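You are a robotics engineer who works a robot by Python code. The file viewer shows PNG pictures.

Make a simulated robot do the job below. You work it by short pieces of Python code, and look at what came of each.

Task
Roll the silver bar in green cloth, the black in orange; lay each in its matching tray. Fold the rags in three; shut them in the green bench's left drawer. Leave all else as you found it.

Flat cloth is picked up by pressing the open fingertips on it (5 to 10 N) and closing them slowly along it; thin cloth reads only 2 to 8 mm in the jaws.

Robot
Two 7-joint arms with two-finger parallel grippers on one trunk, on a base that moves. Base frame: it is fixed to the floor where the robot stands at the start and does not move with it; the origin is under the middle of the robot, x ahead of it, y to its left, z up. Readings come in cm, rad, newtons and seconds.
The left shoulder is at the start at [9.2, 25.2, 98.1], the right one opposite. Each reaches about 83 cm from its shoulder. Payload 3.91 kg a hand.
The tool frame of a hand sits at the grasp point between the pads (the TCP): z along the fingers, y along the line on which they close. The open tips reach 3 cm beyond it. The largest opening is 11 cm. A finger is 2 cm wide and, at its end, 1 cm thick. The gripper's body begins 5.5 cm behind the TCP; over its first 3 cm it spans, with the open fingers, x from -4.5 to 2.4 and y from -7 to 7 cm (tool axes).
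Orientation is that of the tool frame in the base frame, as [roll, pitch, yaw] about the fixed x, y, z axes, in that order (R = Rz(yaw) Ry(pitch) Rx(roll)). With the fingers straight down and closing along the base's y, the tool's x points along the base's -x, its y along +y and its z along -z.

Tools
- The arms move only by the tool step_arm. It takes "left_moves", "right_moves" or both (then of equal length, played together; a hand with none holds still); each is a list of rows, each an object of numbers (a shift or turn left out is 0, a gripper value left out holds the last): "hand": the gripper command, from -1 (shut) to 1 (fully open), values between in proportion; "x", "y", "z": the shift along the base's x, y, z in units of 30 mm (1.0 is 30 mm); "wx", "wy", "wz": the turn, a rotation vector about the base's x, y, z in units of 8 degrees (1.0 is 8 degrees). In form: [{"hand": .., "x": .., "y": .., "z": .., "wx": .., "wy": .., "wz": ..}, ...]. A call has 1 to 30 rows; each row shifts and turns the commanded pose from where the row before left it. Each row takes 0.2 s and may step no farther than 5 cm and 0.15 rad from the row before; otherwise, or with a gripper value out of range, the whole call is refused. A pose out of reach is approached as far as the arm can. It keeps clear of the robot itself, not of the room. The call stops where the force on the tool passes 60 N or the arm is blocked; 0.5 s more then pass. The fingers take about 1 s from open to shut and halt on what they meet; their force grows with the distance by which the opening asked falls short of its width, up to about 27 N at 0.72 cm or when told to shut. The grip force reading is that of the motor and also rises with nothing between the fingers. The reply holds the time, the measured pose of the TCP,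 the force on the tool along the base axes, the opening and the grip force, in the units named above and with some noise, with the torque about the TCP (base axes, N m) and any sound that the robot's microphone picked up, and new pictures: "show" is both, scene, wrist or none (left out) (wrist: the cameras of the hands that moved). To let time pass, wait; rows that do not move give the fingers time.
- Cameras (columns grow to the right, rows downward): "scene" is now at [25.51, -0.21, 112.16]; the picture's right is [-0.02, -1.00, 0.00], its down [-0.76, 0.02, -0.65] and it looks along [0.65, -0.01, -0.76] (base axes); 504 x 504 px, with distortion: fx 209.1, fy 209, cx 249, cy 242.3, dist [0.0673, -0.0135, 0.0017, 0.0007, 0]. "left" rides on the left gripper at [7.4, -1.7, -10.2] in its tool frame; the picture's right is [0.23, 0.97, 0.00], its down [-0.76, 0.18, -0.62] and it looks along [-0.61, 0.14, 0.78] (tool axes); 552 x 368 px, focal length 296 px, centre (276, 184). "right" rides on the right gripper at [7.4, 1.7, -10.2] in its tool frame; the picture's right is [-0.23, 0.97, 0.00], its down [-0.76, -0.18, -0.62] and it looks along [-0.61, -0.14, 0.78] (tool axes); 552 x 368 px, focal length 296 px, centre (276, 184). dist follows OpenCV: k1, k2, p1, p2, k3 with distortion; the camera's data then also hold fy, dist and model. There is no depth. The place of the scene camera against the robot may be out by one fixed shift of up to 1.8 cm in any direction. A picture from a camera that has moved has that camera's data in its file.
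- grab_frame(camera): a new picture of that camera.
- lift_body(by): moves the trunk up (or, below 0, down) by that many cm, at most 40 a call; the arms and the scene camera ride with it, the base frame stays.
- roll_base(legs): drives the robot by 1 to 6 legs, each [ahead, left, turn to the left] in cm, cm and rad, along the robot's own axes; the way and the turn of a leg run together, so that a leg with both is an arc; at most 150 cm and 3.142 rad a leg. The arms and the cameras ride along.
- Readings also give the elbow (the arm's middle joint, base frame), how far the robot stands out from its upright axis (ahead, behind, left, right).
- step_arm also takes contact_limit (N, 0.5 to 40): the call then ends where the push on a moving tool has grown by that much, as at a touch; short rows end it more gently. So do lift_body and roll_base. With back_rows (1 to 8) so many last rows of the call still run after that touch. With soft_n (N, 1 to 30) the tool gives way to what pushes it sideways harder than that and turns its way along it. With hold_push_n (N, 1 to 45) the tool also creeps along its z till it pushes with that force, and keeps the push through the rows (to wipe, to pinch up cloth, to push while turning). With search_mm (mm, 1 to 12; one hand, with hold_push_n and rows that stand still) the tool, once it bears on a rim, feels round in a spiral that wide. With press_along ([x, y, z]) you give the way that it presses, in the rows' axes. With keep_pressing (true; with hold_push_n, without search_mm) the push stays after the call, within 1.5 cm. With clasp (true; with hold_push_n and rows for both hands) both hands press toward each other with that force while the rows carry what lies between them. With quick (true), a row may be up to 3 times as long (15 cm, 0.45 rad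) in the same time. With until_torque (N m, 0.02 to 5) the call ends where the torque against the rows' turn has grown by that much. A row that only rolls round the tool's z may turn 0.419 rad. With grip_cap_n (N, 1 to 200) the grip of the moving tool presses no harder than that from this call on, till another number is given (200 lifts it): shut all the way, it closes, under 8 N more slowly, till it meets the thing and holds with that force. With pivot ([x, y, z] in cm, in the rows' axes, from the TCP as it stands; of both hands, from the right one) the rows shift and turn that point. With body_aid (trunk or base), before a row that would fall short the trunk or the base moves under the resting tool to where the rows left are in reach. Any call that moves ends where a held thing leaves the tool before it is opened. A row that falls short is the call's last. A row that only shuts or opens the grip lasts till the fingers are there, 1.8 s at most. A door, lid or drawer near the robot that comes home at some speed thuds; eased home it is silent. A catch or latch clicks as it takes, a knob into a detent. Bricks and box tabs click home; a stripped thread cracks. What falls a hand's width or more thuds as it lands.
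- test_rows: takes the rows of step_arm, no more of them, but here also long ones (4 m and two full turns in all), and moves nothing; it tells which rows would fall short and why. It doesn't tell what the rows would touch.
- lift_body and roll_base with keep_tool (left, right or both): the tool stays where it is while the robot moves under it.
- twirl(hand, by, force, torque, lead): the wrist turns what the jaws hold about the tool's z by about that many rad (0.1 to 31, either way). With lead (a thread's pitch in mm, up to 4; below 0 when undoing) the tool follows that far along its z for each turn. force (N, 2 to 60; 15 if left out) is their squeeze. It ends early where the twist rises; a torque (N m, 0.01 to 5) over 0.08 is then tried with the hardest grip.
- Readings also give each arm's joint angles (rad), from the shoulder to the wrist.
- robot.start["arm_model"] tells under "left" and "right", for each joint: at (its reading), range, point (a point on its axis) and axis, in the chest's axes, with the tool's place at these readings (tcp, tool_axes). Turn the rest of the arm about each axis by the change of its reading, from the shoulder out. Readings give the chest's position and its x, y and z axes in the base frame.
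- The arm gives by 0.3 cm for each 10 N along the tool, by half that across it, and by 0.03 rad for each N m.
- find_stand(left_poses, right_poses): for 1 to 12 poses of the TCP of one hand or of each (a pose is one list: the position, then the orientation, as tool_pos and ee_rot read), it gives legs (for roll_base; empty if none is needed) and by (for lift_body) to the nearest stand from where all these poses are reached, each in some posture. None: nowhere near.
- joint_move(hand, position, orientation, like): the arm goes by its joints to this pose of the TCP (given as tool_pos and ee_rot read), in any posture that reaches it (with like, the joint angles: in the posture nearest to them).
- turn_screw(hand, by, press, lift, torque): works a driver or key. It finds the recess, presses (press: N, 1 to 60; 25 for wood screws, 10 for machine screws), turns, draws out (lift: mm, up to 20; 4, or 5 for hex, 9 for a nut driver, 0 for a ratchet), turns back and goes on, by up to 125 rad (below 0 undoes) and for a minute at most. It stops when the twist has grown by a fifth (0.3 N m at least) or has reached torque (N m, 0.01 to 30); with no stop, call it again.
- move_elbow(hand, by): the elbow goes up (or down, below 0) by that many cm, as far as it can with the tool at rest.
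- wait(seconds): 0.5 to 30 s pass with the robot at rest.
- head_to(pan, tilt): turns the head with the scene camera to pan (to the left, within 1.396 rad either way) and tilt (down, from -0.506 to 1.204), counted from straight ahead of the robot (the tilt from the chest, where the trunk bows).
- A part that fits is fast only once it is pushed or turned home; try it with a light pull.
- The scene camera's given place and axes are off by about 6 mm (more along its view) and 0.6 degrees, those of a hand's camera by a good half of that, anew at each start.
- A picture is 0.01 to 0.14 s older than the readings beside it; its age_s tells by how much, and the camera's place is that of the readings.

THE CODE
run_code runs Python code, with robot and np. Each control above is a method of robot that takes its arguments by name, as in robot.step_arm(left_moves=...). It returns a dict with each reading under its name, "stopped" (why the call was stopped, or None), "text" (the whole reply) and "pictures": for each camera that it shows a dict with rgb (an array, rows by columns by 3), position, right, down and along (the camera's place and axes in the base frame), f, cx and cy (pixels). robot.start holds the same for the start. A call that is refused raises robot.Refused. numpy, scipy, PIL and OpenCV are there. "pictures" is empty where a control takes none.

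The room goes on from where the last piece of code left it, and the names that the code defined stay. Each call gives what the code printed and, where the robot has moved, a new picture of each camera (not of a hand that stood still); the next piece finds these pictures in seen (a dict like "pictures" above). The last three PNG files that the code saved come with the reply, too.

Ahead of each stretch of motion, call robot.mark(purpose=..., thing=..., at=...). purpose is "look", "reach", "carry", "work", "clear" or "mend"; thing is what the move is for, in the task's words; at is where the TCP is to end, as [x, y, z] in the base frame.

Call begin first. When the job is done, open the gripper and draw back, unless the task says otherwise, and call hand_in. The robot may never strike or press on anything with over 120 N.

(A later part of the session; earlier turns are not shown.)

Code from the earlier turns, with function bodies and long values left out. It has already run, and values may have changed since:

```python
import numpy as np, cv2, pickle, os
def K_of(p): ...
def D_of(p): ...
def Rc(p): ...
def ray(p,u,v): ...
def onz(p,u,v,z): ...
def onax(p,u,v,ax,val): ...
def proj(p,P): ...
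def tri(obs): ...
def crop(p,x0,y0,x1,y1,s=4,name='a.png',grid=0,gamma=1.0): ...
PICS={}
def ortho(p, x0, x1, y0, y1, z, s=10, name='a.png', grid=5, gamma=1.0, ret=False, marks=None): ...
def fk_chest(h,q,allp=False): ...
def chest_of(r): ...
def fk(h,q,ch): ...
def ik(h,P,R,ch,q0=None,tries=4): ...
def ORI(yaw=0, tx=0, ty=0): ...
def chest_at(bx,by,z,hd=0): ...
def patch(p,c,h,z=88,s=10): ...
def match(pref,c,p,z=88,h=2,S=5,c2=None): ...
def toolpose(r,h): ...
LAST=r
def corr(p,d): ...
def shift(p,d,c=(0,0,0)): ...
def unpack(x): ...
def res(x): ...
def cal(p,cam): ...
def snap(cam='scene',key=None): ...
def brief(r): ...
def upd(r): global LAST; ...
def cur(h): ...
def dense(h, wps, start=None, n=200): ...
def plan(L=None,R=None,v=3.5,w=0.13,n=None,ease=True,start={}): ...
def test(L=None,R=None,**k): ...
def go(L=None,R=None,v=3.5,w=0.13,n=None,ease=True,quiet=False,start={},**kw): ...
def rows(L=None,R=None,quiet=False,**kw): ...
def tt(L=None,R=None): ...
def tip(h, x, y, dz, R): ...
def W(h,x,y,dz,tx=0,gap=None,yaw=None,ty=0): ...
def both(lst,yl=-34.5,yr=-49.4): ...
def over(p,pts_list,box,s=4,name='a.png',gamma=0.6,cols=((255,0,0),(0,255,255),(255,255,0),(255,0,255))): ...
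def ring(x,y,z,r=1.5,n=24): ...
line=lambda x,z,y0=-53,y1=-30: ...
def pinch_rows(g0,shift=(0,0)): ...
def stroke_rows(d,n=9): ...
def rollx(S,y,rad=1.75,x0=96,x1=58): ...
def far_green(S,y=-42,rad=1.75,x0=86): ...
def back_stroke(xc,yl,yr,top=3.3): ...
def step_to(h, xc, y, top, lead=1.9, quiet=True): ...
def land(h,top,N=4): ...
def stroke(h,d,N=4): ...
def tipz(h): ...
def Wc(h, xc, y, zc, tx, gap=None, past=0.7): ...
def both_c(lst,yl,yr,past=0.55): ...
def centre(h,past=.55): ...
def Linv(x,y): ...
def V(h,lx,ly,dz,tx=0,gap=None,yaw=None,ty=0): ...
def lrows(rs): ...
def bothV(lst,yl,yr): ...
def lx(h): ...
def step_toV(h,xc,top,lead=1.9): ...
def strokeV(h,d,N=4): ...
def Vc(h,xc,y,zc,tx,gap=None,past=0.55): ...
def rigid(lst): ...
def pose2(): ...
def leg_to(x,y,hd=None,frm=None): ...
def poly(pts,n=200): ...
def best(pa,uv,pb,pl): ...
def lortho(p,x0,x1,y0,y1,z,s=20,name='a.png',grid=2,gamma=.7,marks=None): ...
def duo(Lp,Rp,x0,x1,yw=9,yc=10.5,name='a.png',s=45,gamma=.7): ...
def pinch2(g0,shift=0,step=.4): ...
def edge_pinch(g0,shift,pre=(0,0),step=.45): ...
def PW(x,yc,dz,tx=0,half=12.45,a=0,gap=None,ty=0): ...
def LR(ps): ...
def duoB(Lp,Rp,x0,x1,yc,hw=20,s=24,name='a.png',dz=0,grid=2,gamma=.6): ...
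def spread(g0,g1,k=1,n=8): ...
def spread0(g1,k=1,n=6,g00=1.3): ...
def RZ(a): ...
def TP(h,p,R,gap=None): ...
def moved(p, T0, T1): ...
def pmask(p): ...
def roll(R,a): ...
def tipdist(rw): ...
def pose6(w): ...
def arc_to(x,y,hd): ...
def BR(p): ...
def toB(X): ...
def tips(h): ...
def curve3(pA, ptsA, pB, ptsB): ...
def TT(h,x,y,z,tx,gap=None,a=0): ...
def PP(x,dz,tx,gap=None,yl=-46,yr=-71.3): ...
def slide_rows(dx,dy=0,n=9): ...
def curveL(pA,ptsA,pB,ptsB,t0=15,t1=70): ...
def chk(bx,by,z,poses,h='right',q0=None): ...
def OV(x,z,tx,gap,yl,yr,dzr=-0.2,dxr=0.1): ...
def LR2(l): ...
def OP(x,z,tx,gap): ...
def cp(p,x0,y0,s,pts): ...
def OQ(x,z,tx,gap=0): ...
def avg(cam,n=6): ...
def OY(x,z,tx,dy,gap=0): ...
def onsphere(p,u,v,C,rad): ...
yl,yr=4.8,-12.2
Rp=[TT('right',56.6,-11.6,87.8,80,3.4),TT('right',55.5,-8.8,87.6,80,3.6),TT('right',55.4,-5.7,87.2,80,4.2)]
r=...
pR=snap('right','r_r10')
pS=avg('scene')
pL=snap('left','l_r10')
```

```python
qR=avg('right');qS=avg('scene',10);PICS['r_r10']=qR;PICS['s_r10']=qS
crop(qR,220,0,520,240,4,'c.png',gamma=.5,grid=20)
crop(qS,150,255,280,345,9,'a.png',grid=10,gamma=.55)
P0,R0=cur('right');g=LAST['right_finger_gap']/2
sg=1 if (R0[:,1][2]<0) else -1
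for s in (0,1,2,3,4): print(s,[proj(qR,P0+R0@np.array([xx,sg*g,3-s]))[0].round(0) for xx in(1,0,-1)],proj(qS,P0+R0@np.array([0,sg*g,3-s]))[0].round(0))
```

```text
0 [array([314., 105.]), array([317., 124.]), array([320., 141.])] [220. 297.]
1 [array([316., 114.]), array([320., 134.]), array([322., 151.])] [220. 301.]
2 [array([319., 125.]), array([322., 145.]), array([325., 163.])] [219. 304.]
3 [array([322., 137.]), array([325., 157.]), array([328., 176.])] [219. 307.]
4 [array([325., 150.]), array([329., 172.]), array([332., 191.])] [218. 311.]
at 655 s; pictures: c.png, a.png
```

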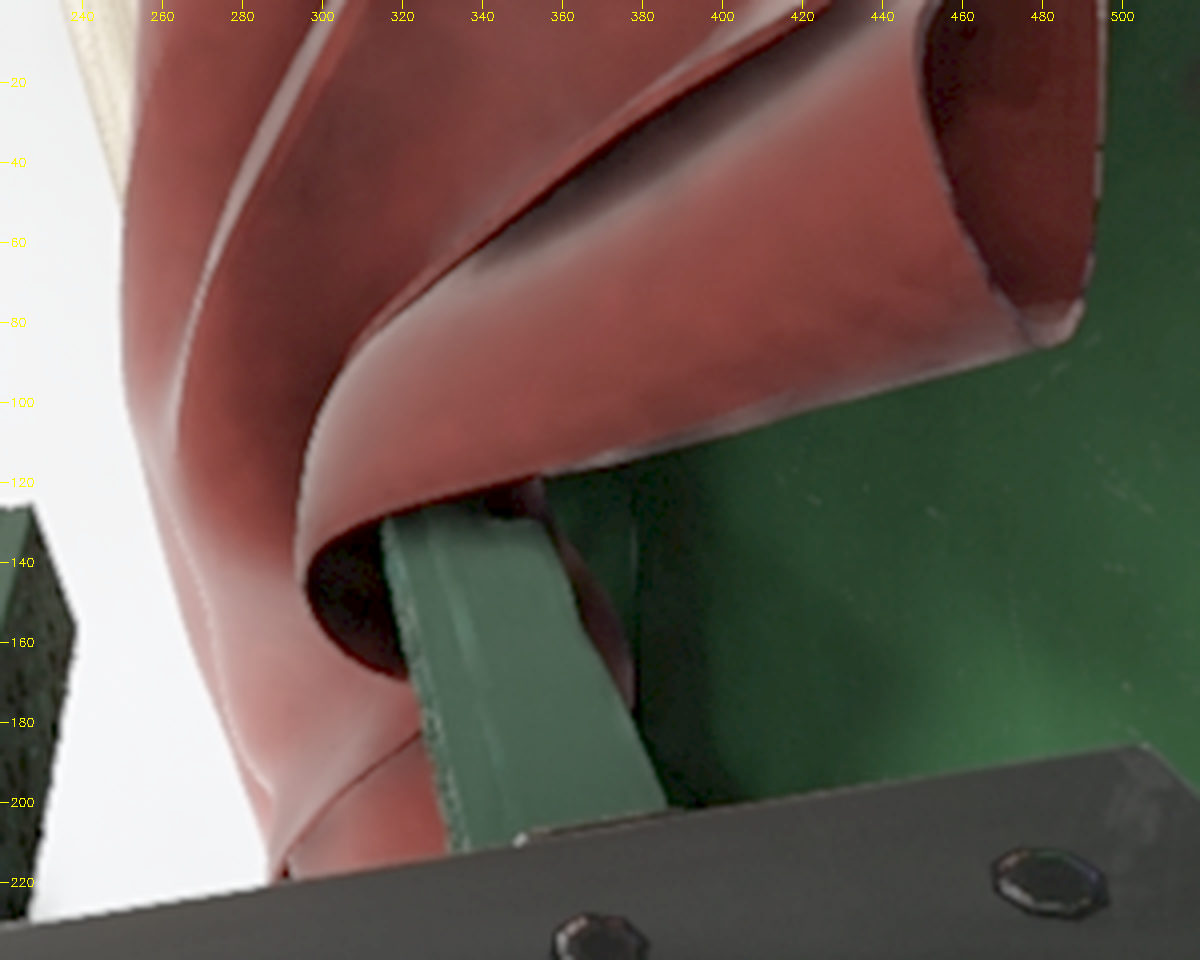

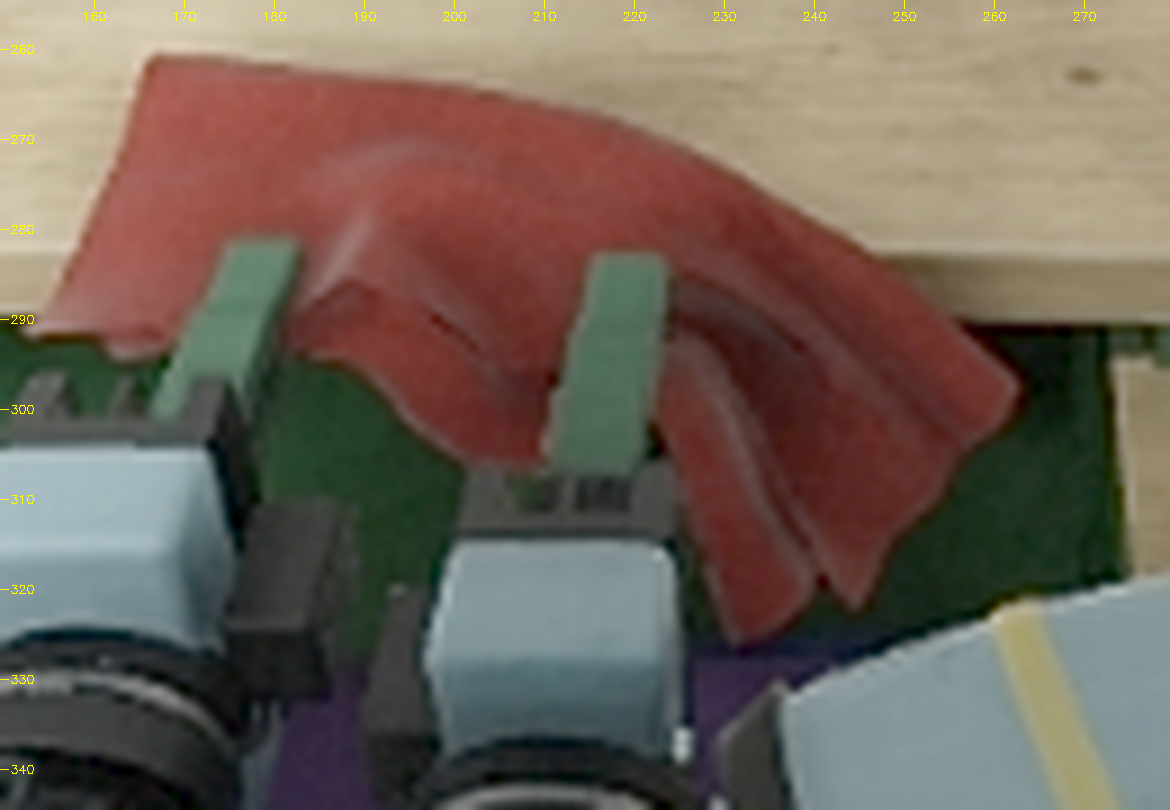

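```python
robot.mark(purpose='mend',thing='red rag: take hold of its slipped end',at=[52.6,-5.9,87])
r=go(R=[TT('right',55.9,-5.8,87.0,70,3.4),TT('right',55.75,-5.8,86.2,66,1.6)],n=5,quiet=True)
r=rows(R=[dict(gap=0)])
pR=avg('right');pS=avg('scene')
crop(pR,200,0,500,240,4,'c.png',gamma=.5)
crop(pS,150,255,280,345,9,'a.png',grid=10,gamma=.55)
```

```text
t=657.0 stopped=None
 l pos[55.42, 4.72, 87.64] rot[1.749, 0.0, 1.569] F[0.0, -0.2, -0.1] gap 0.38 gf 27.3
 r pos[52.98, -5.75, 87.38] rot[-1.995, -0.003, -1.574] F[-0.1, 0.5, -0.4] gap 0.24 gf 26.5
  right joints allow a turn about the tool's z of: [2.094, -1.92]
at 658 s; pictures: scene, right, c.png, a.png
```

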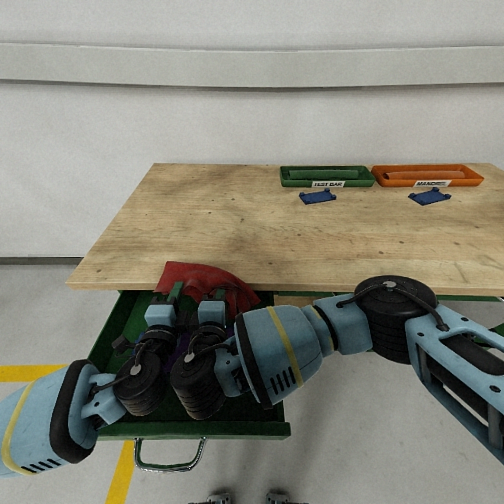

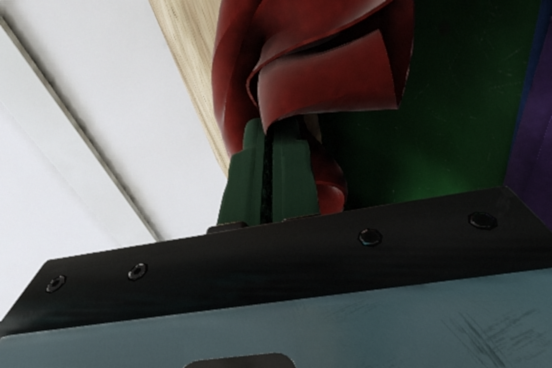

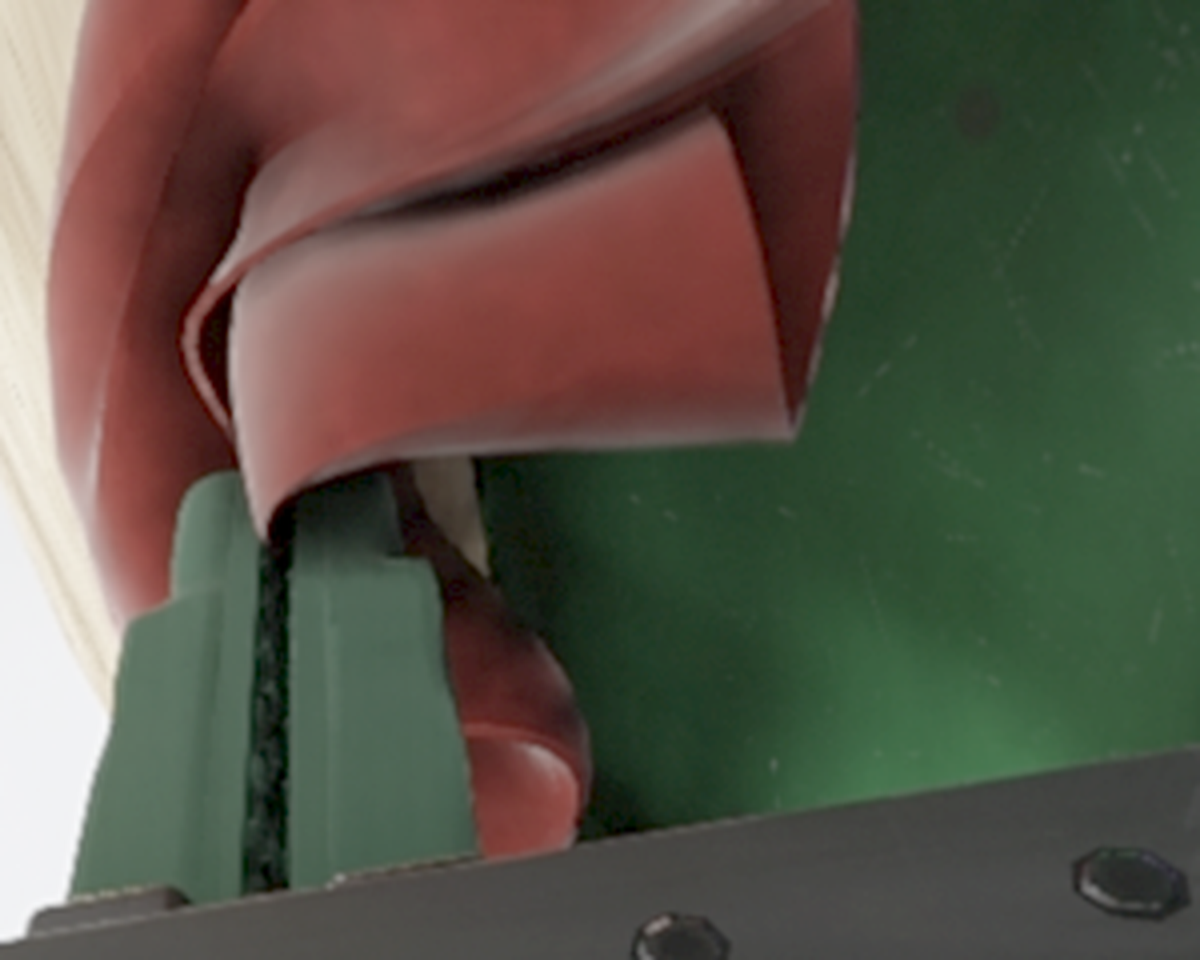

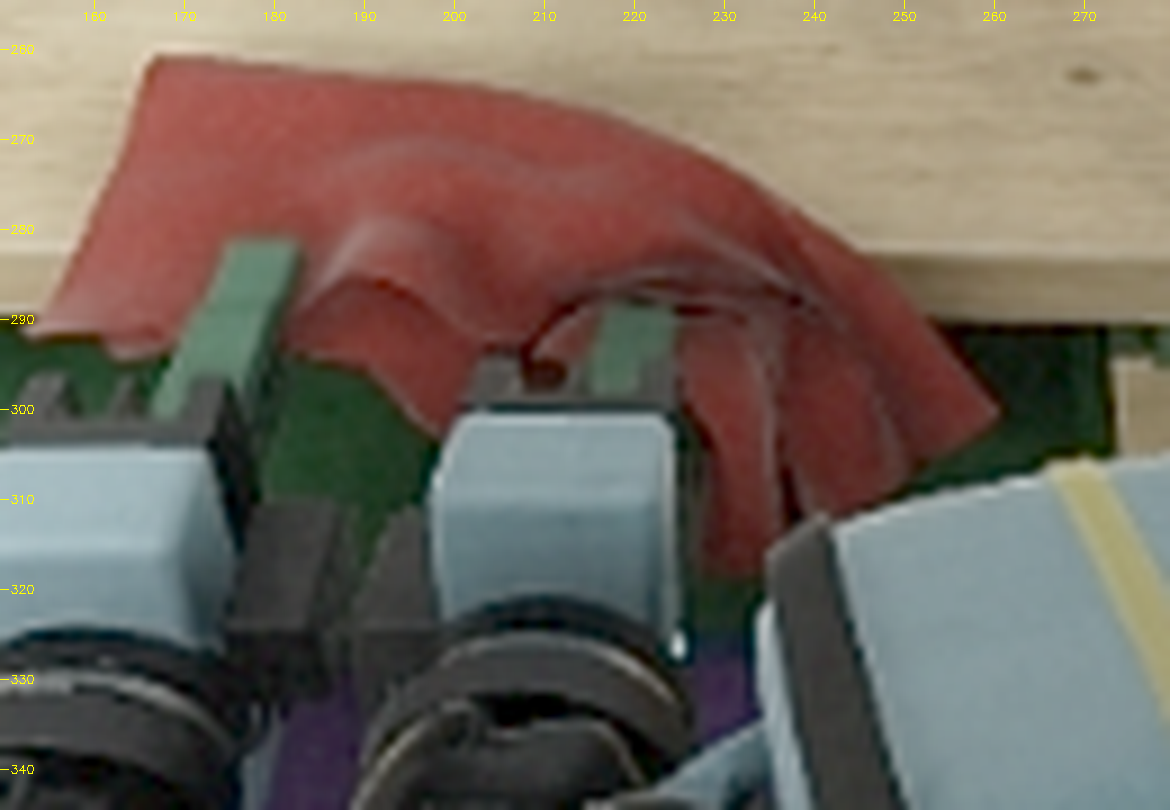

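```python
robot.mark(purpose='mend',thing='red rag: straighten it and lay it back on the bench',at=[52.5,-11,92])
Lp=[TT('left',58.2,4.7,88.0,80,0),TT('left',57.3,4.7,90.2,82,0)]
Rp=[TT('right',55.3,-8.6,88.3,74,0),TT('right',55.2,-11.0,91.2,82,0)]
if 'every row' in tt(L=Lp,R=Rp):
    r=go(L=Lp,R=Rp,v=1.2,contact_limit=4)
pR=avg('right');pS=avg('scene');pL=snap('left')
crop(pR,180,0,480,240,4,'c.png',gamma=.5);crop(pL,160,0,400,250,4,'b.png',gamma=.6)
crop(pS,145,245,290,335,8,'a.png',grid=10,gamma=.55)
```

```text
2 rows: every row is in reach
t=660.8 stopped=None
 l pos[54.3, 4.66, 90.66] rot[1.714, -0.002, 1.567] F[0.5, -1.8, 0.2] gap 0.38 gf 27.1
 r pos[52.2, -10.97, 91.59] rot[-1.712, 0.002, -1.564] F[-0.1, 2.6, -0.9] gap 0.24 gf 27.6
  left joints allow a turn about the tool's z of: [3.84, -4.189]
  right joints allow a turn about the tool's z of: [3.491, -2.094]
at 661 s; pictures: scene, right, left, c.png, b.png, a.png
```

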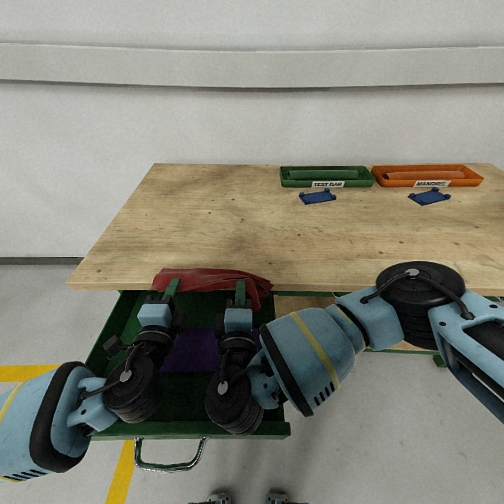

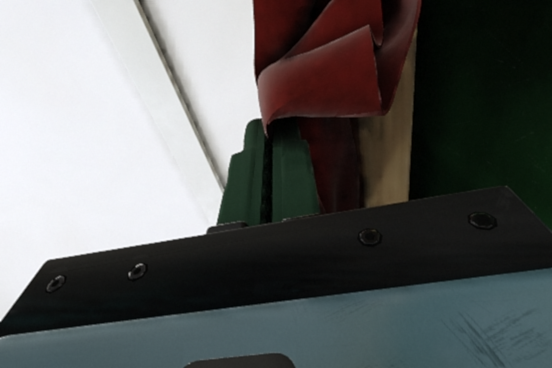

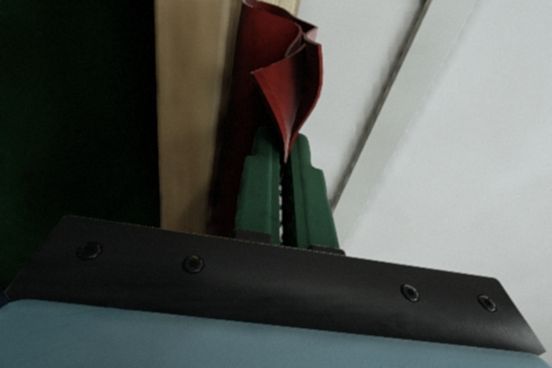

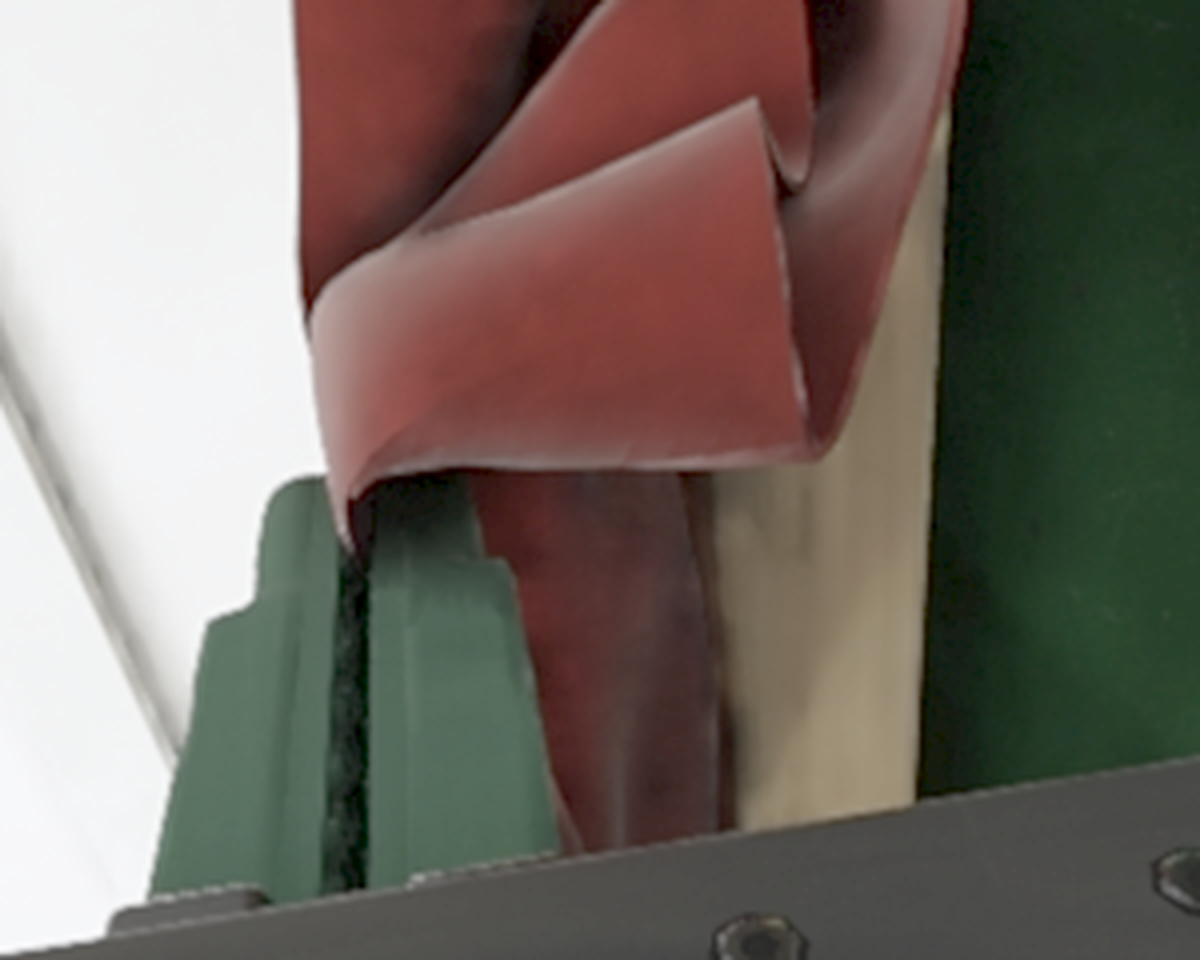

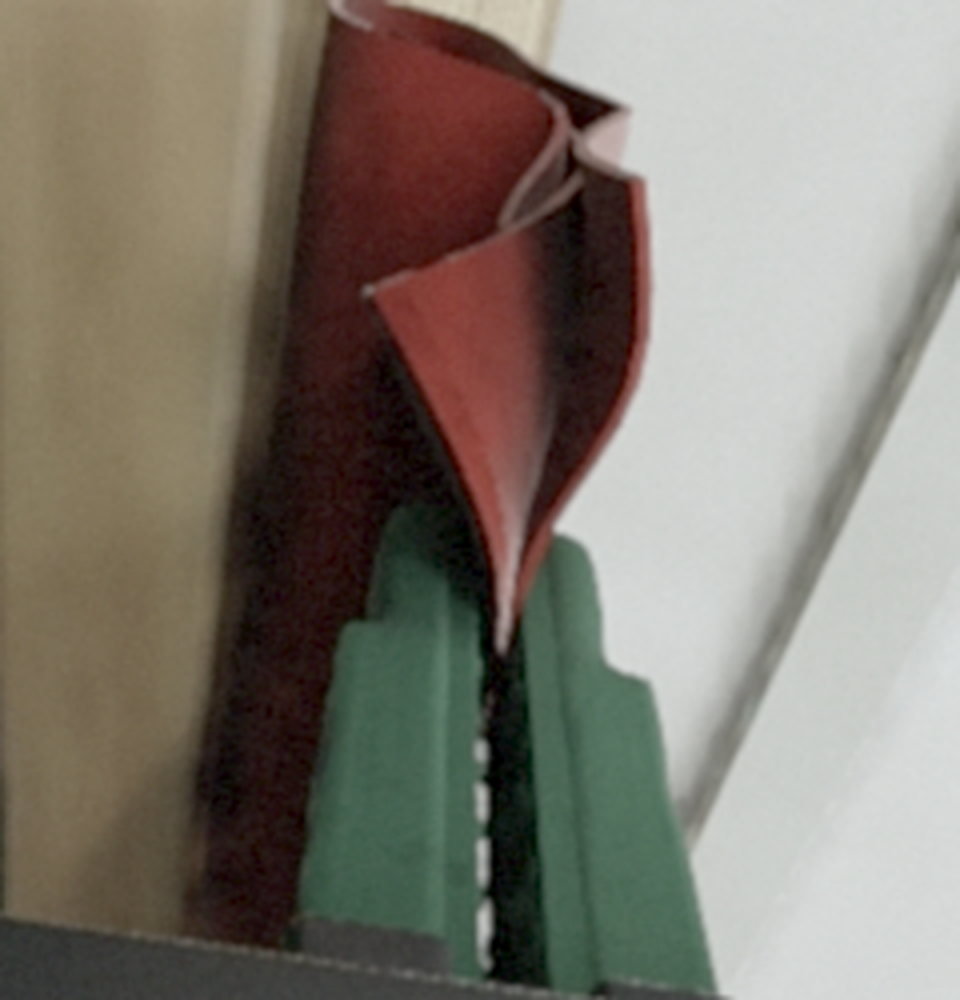

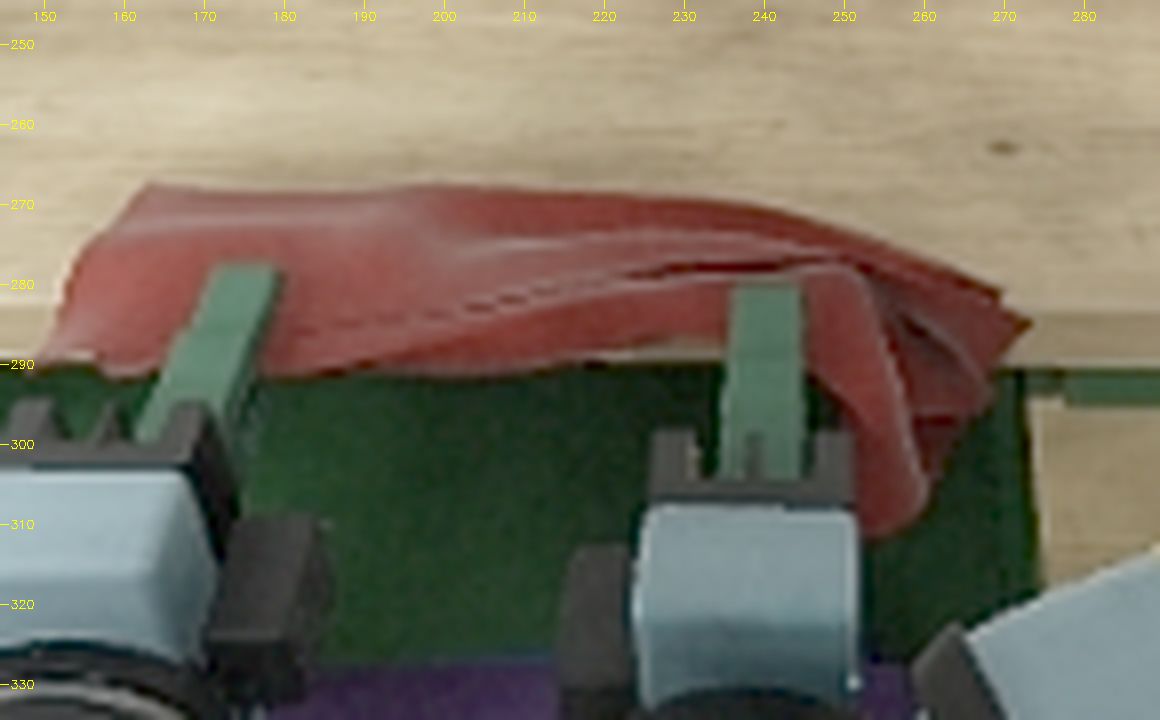

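```python
Lp=[TT('left',58.8,9.5,90.2,81,0),TT('left',61.2,14.5,89.2,79,0),TT('left',63.0,18.0,88.4,76,0)]
Rp=[TT('right',57.3,-5.8,91.0,81,0),TT('right',60.0,-0.8,89.6,79,0),TT('right',61.8,2.7,88.2,76,0)]
t=tt(L=Lp,R=Rp)
if 'every row' in t:
    robot.mark(purpose='mend',thing='red rag: lay it back on the bench',at=list(Lp[-1][0]))
    r=go(L=Lp,R=Rp,v=1.3,contact_limit=5)
pR=avg('right');pS=avg('scene');pL=snap('left')
crop(pR,180,0,480,240,4,'c.png',gamma=.5);crop(pL,160,0,400,250,4,'b.png',gamma=.6)
crop(pS,100,225,260,320,7,'a.png',grid=10,gamma=.55)
```

```text
4 rows: every row is in reach
t=667.9 stopped=None
 l pos[60.12, 18.01, 89.09] rot[1.806, -0.002, 1.571] F[0.5, -1.9, -0.3] gap 0.38 gf 27.2
 r pos[58.87, 2.66, 89.0] rot[-1.81, -0.002, -1.574] F[-0.1, 1.9, -0.3] gap 0.24 gf 27.4
  left joints allow a turn about the tool's z of: [3.491, -4.887]
  right joints allow a turn about the tool's z of: [2.618, -0.524]
at 668 s; pictures: scene, right, left, c.png, b.png, a.png
```

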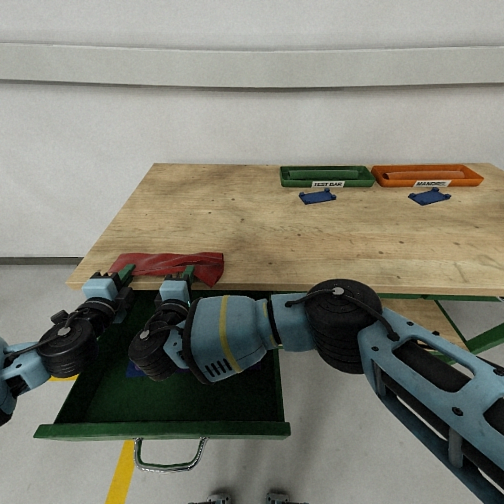

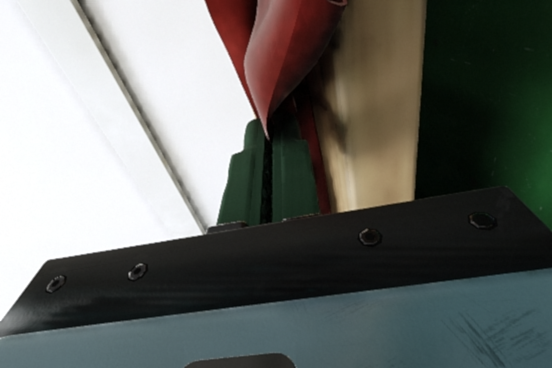

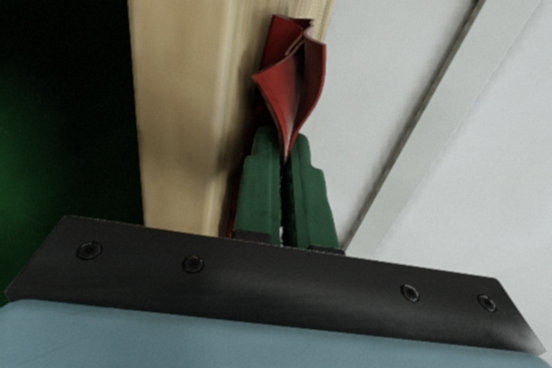

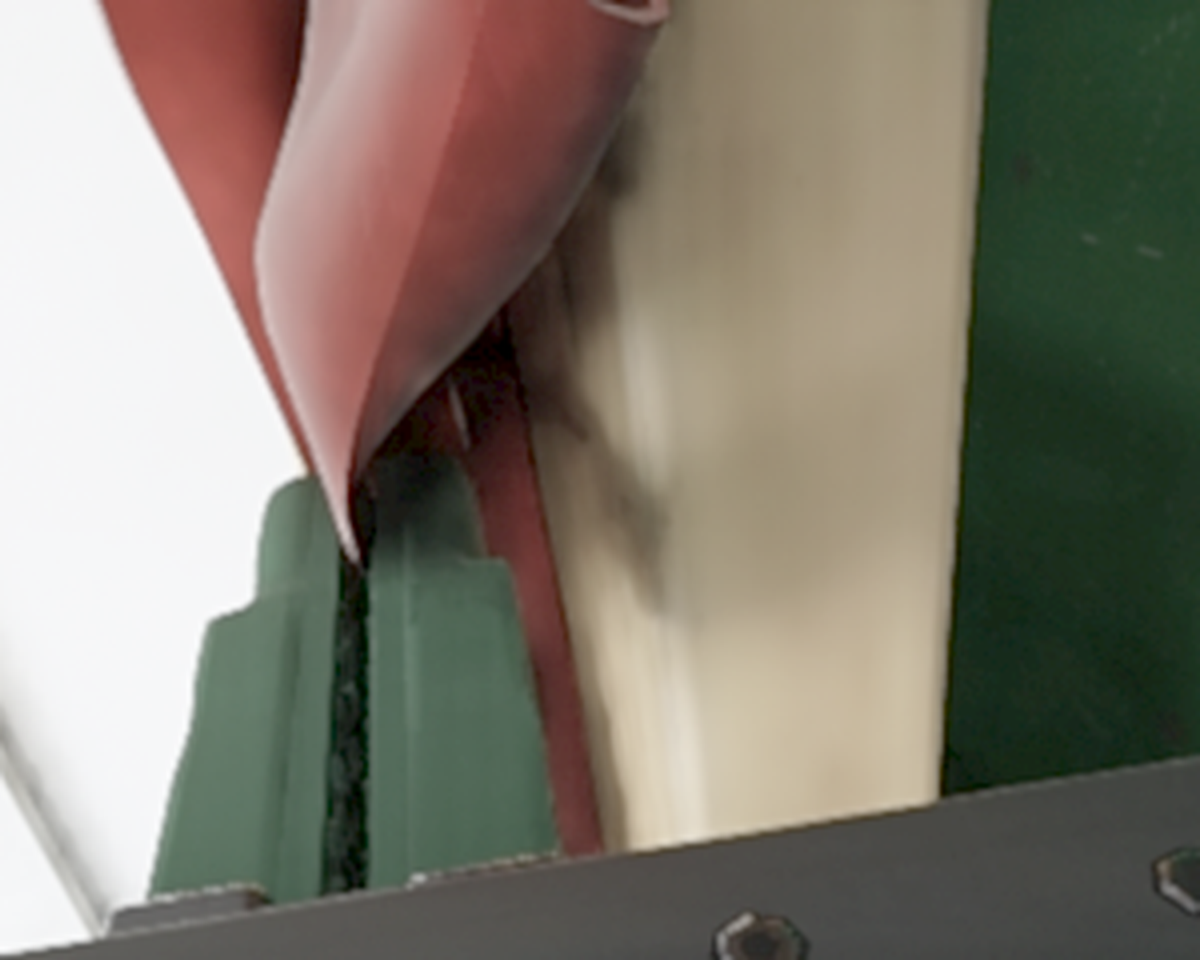

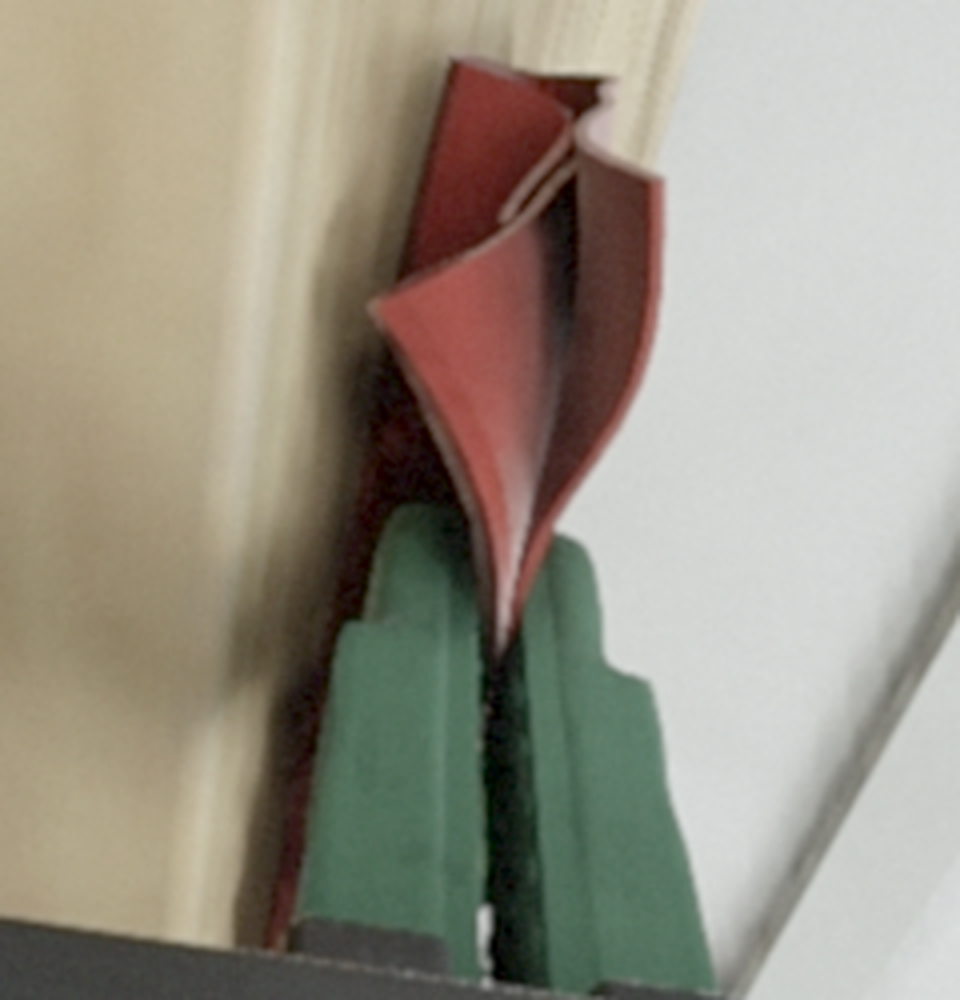

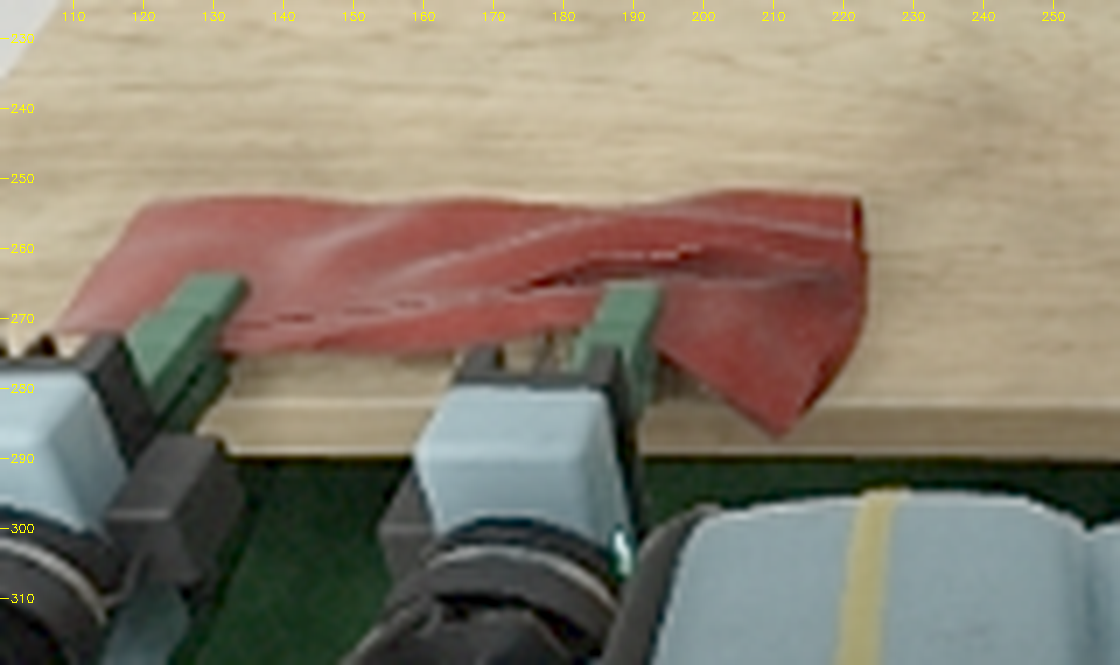

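```python
Lp=[TT('left',59.3,18.2,87.9,76,0)]
Rp=[TT('right',58.1,3.2,87.4,76,0)]
r=go(L=Lp,R=Rp,v=0.9,contact_limit=5)
pR=avg('right');pS=avg('scene');pL=snap('left')
crop(pR,180,0,480,240,4,'c.png',gamma=.5);crop(pL,160,0,400,250,4,'b.png',gamma=.6)
crop(pS,90,235,240,320,7,'a.png',grid=10,gamma=.55)
```

```text
t=670.3 stopped=None
 l pos[56.4, 18.2, 88.58] rot[1.815, -0.002, 1.573] F[0.2, -0.5, -0.3] gap 0.38 gf 26.5
 r pos[55.26, 3.15, 88.16] rot[-1.817, -0.002, -1.576] F[0.6, 0.8, -0.6] gap 0.24 gf 27.3
  left joints allow a turn about the tool's z of: [3.491, -4.887]
  right joints allow a turn about the tool's z of: [2.443, -0.175]
at 670 s; pictures: scene, right, left, c.png, b.png, a.png
```

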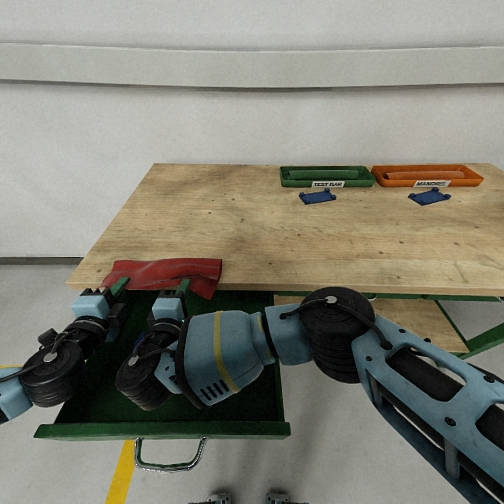

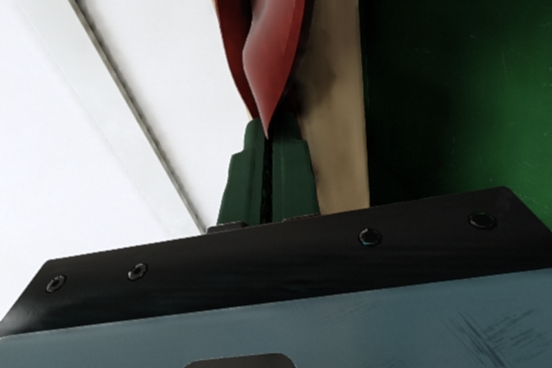

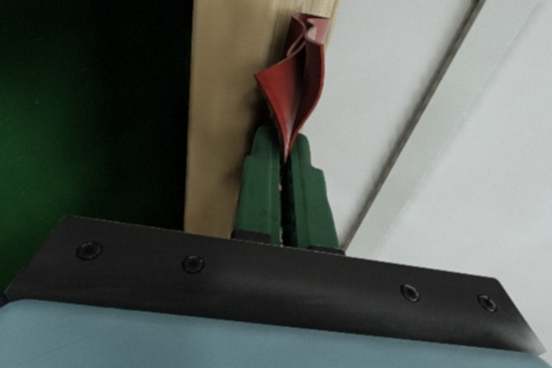

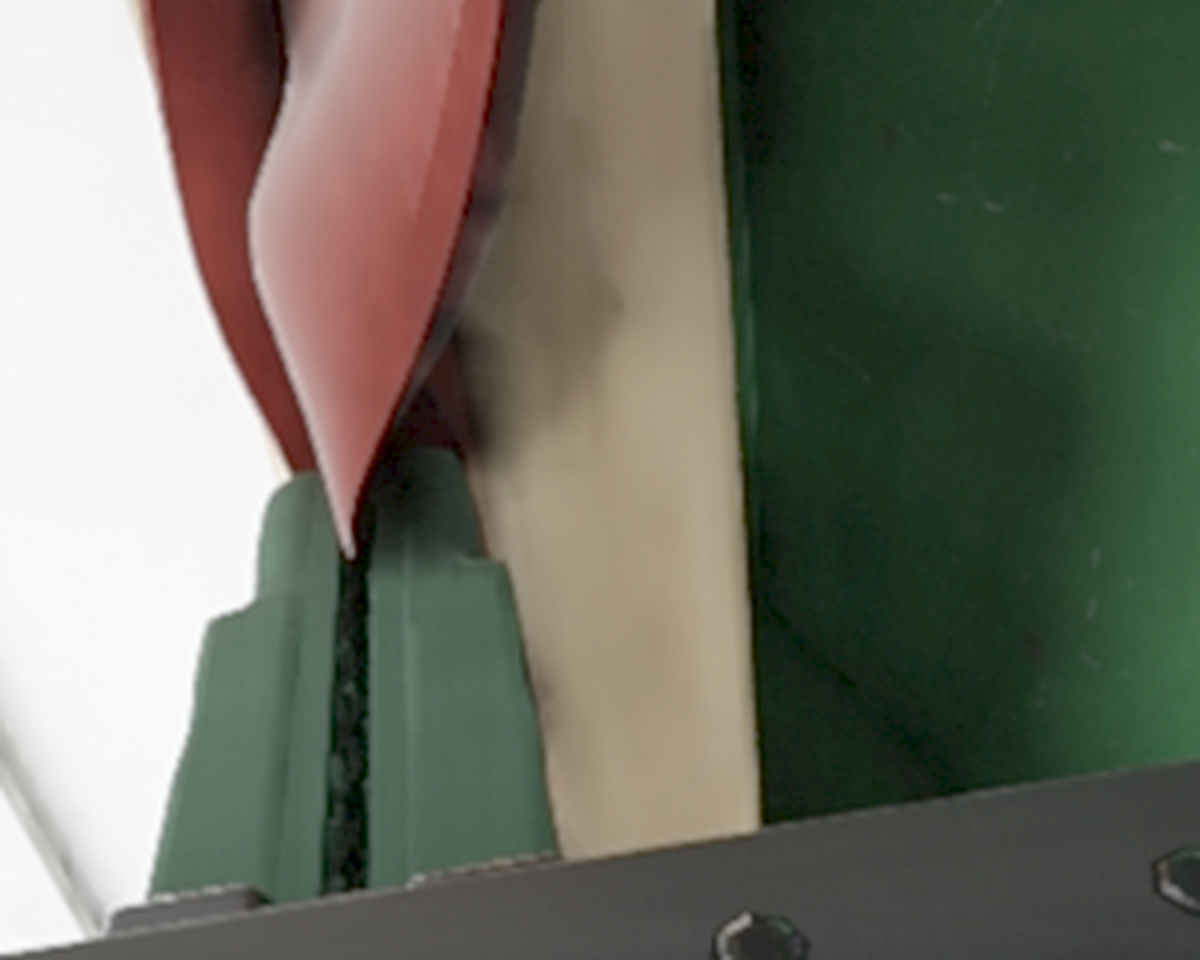

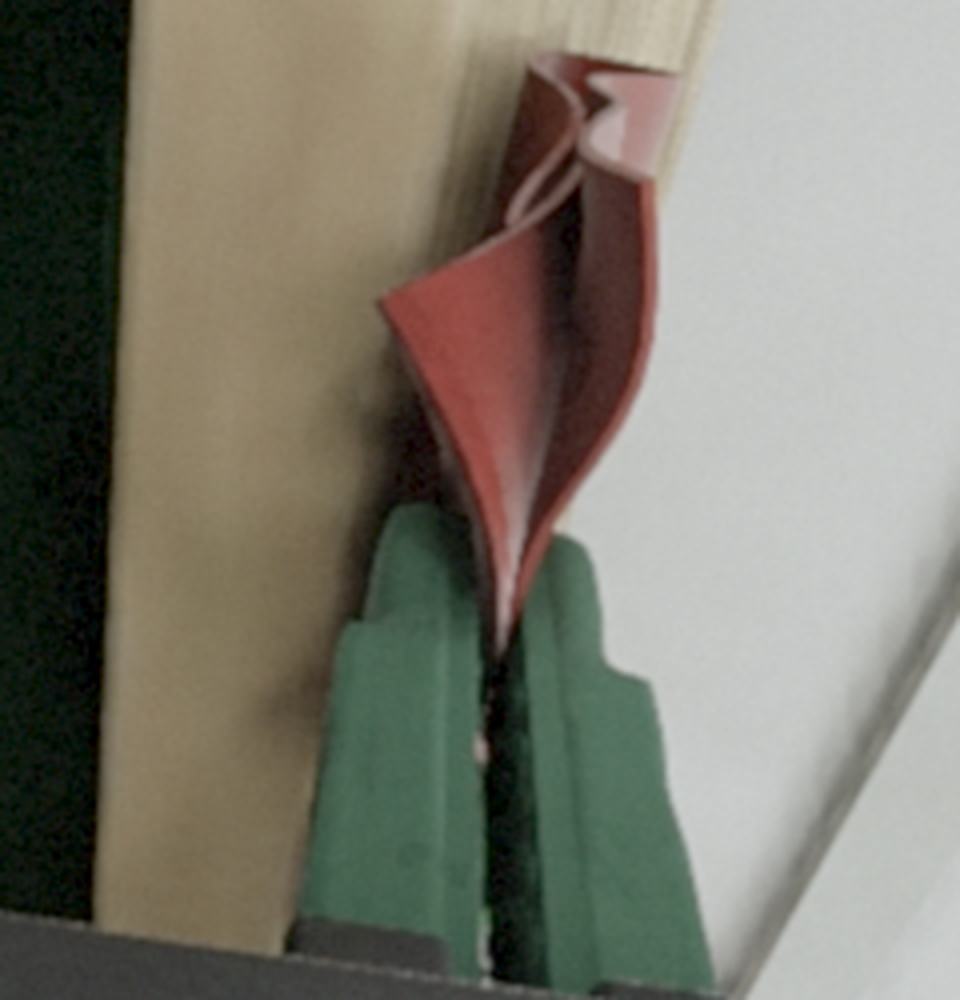

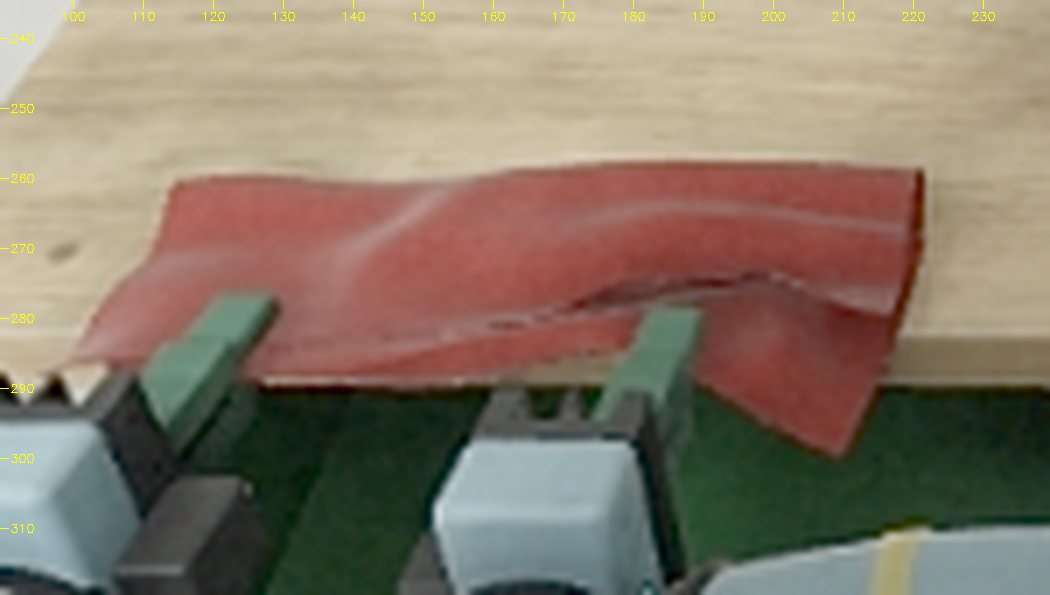

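```python
robot.mark(purpose='mend',thing='red rag: draw its top flap up to the near fold',at=[52.5,-3.5,90])
Rp=[TT('right',57.9,3.2,87.2,76,2.2),TT('right',55.2,2.4,87.6,72,2.4),TT('right',53.8,-0.5,89,66,2.4),TT('right',55.5,-3.0,89.3,62,2.4)]
if 'every row' in tt(R=Rp):
    r=go(R=Rp[:1],n=3,quiet=True)
    r=go(R=Rp[1:],v=1.5)
pR=avg('right');pS=avg('scene',8);PICS['r_r12']=pR;PICS['s_r12']=pS
crop(pR,160,0,420,240,4,'c.png',gamma=.5,grid=20)
crop(pS,90,235,240,320,7,'a.png',grid=10,gamma=.55)
```

```text
3 rows: every row is in reach
t=673.3 stopped=None
 l pos[56.39, 18.21, 88.59] rot[1.813, -0.003, 1.573] F[0.5, 0.0, -0.4] gap 0.38 gf 27.3
 r pos[52.88, -3.03, 90.76] rot[-2.058, 0.0, -1.575] F[0.2, 0.5, -0.3] gap 2.48 gf 0.0
  right joints allow a turn about the tool's z of: [3.142, -1.92]
at 673 s; pictures: scene, right, c.png, a.png
```

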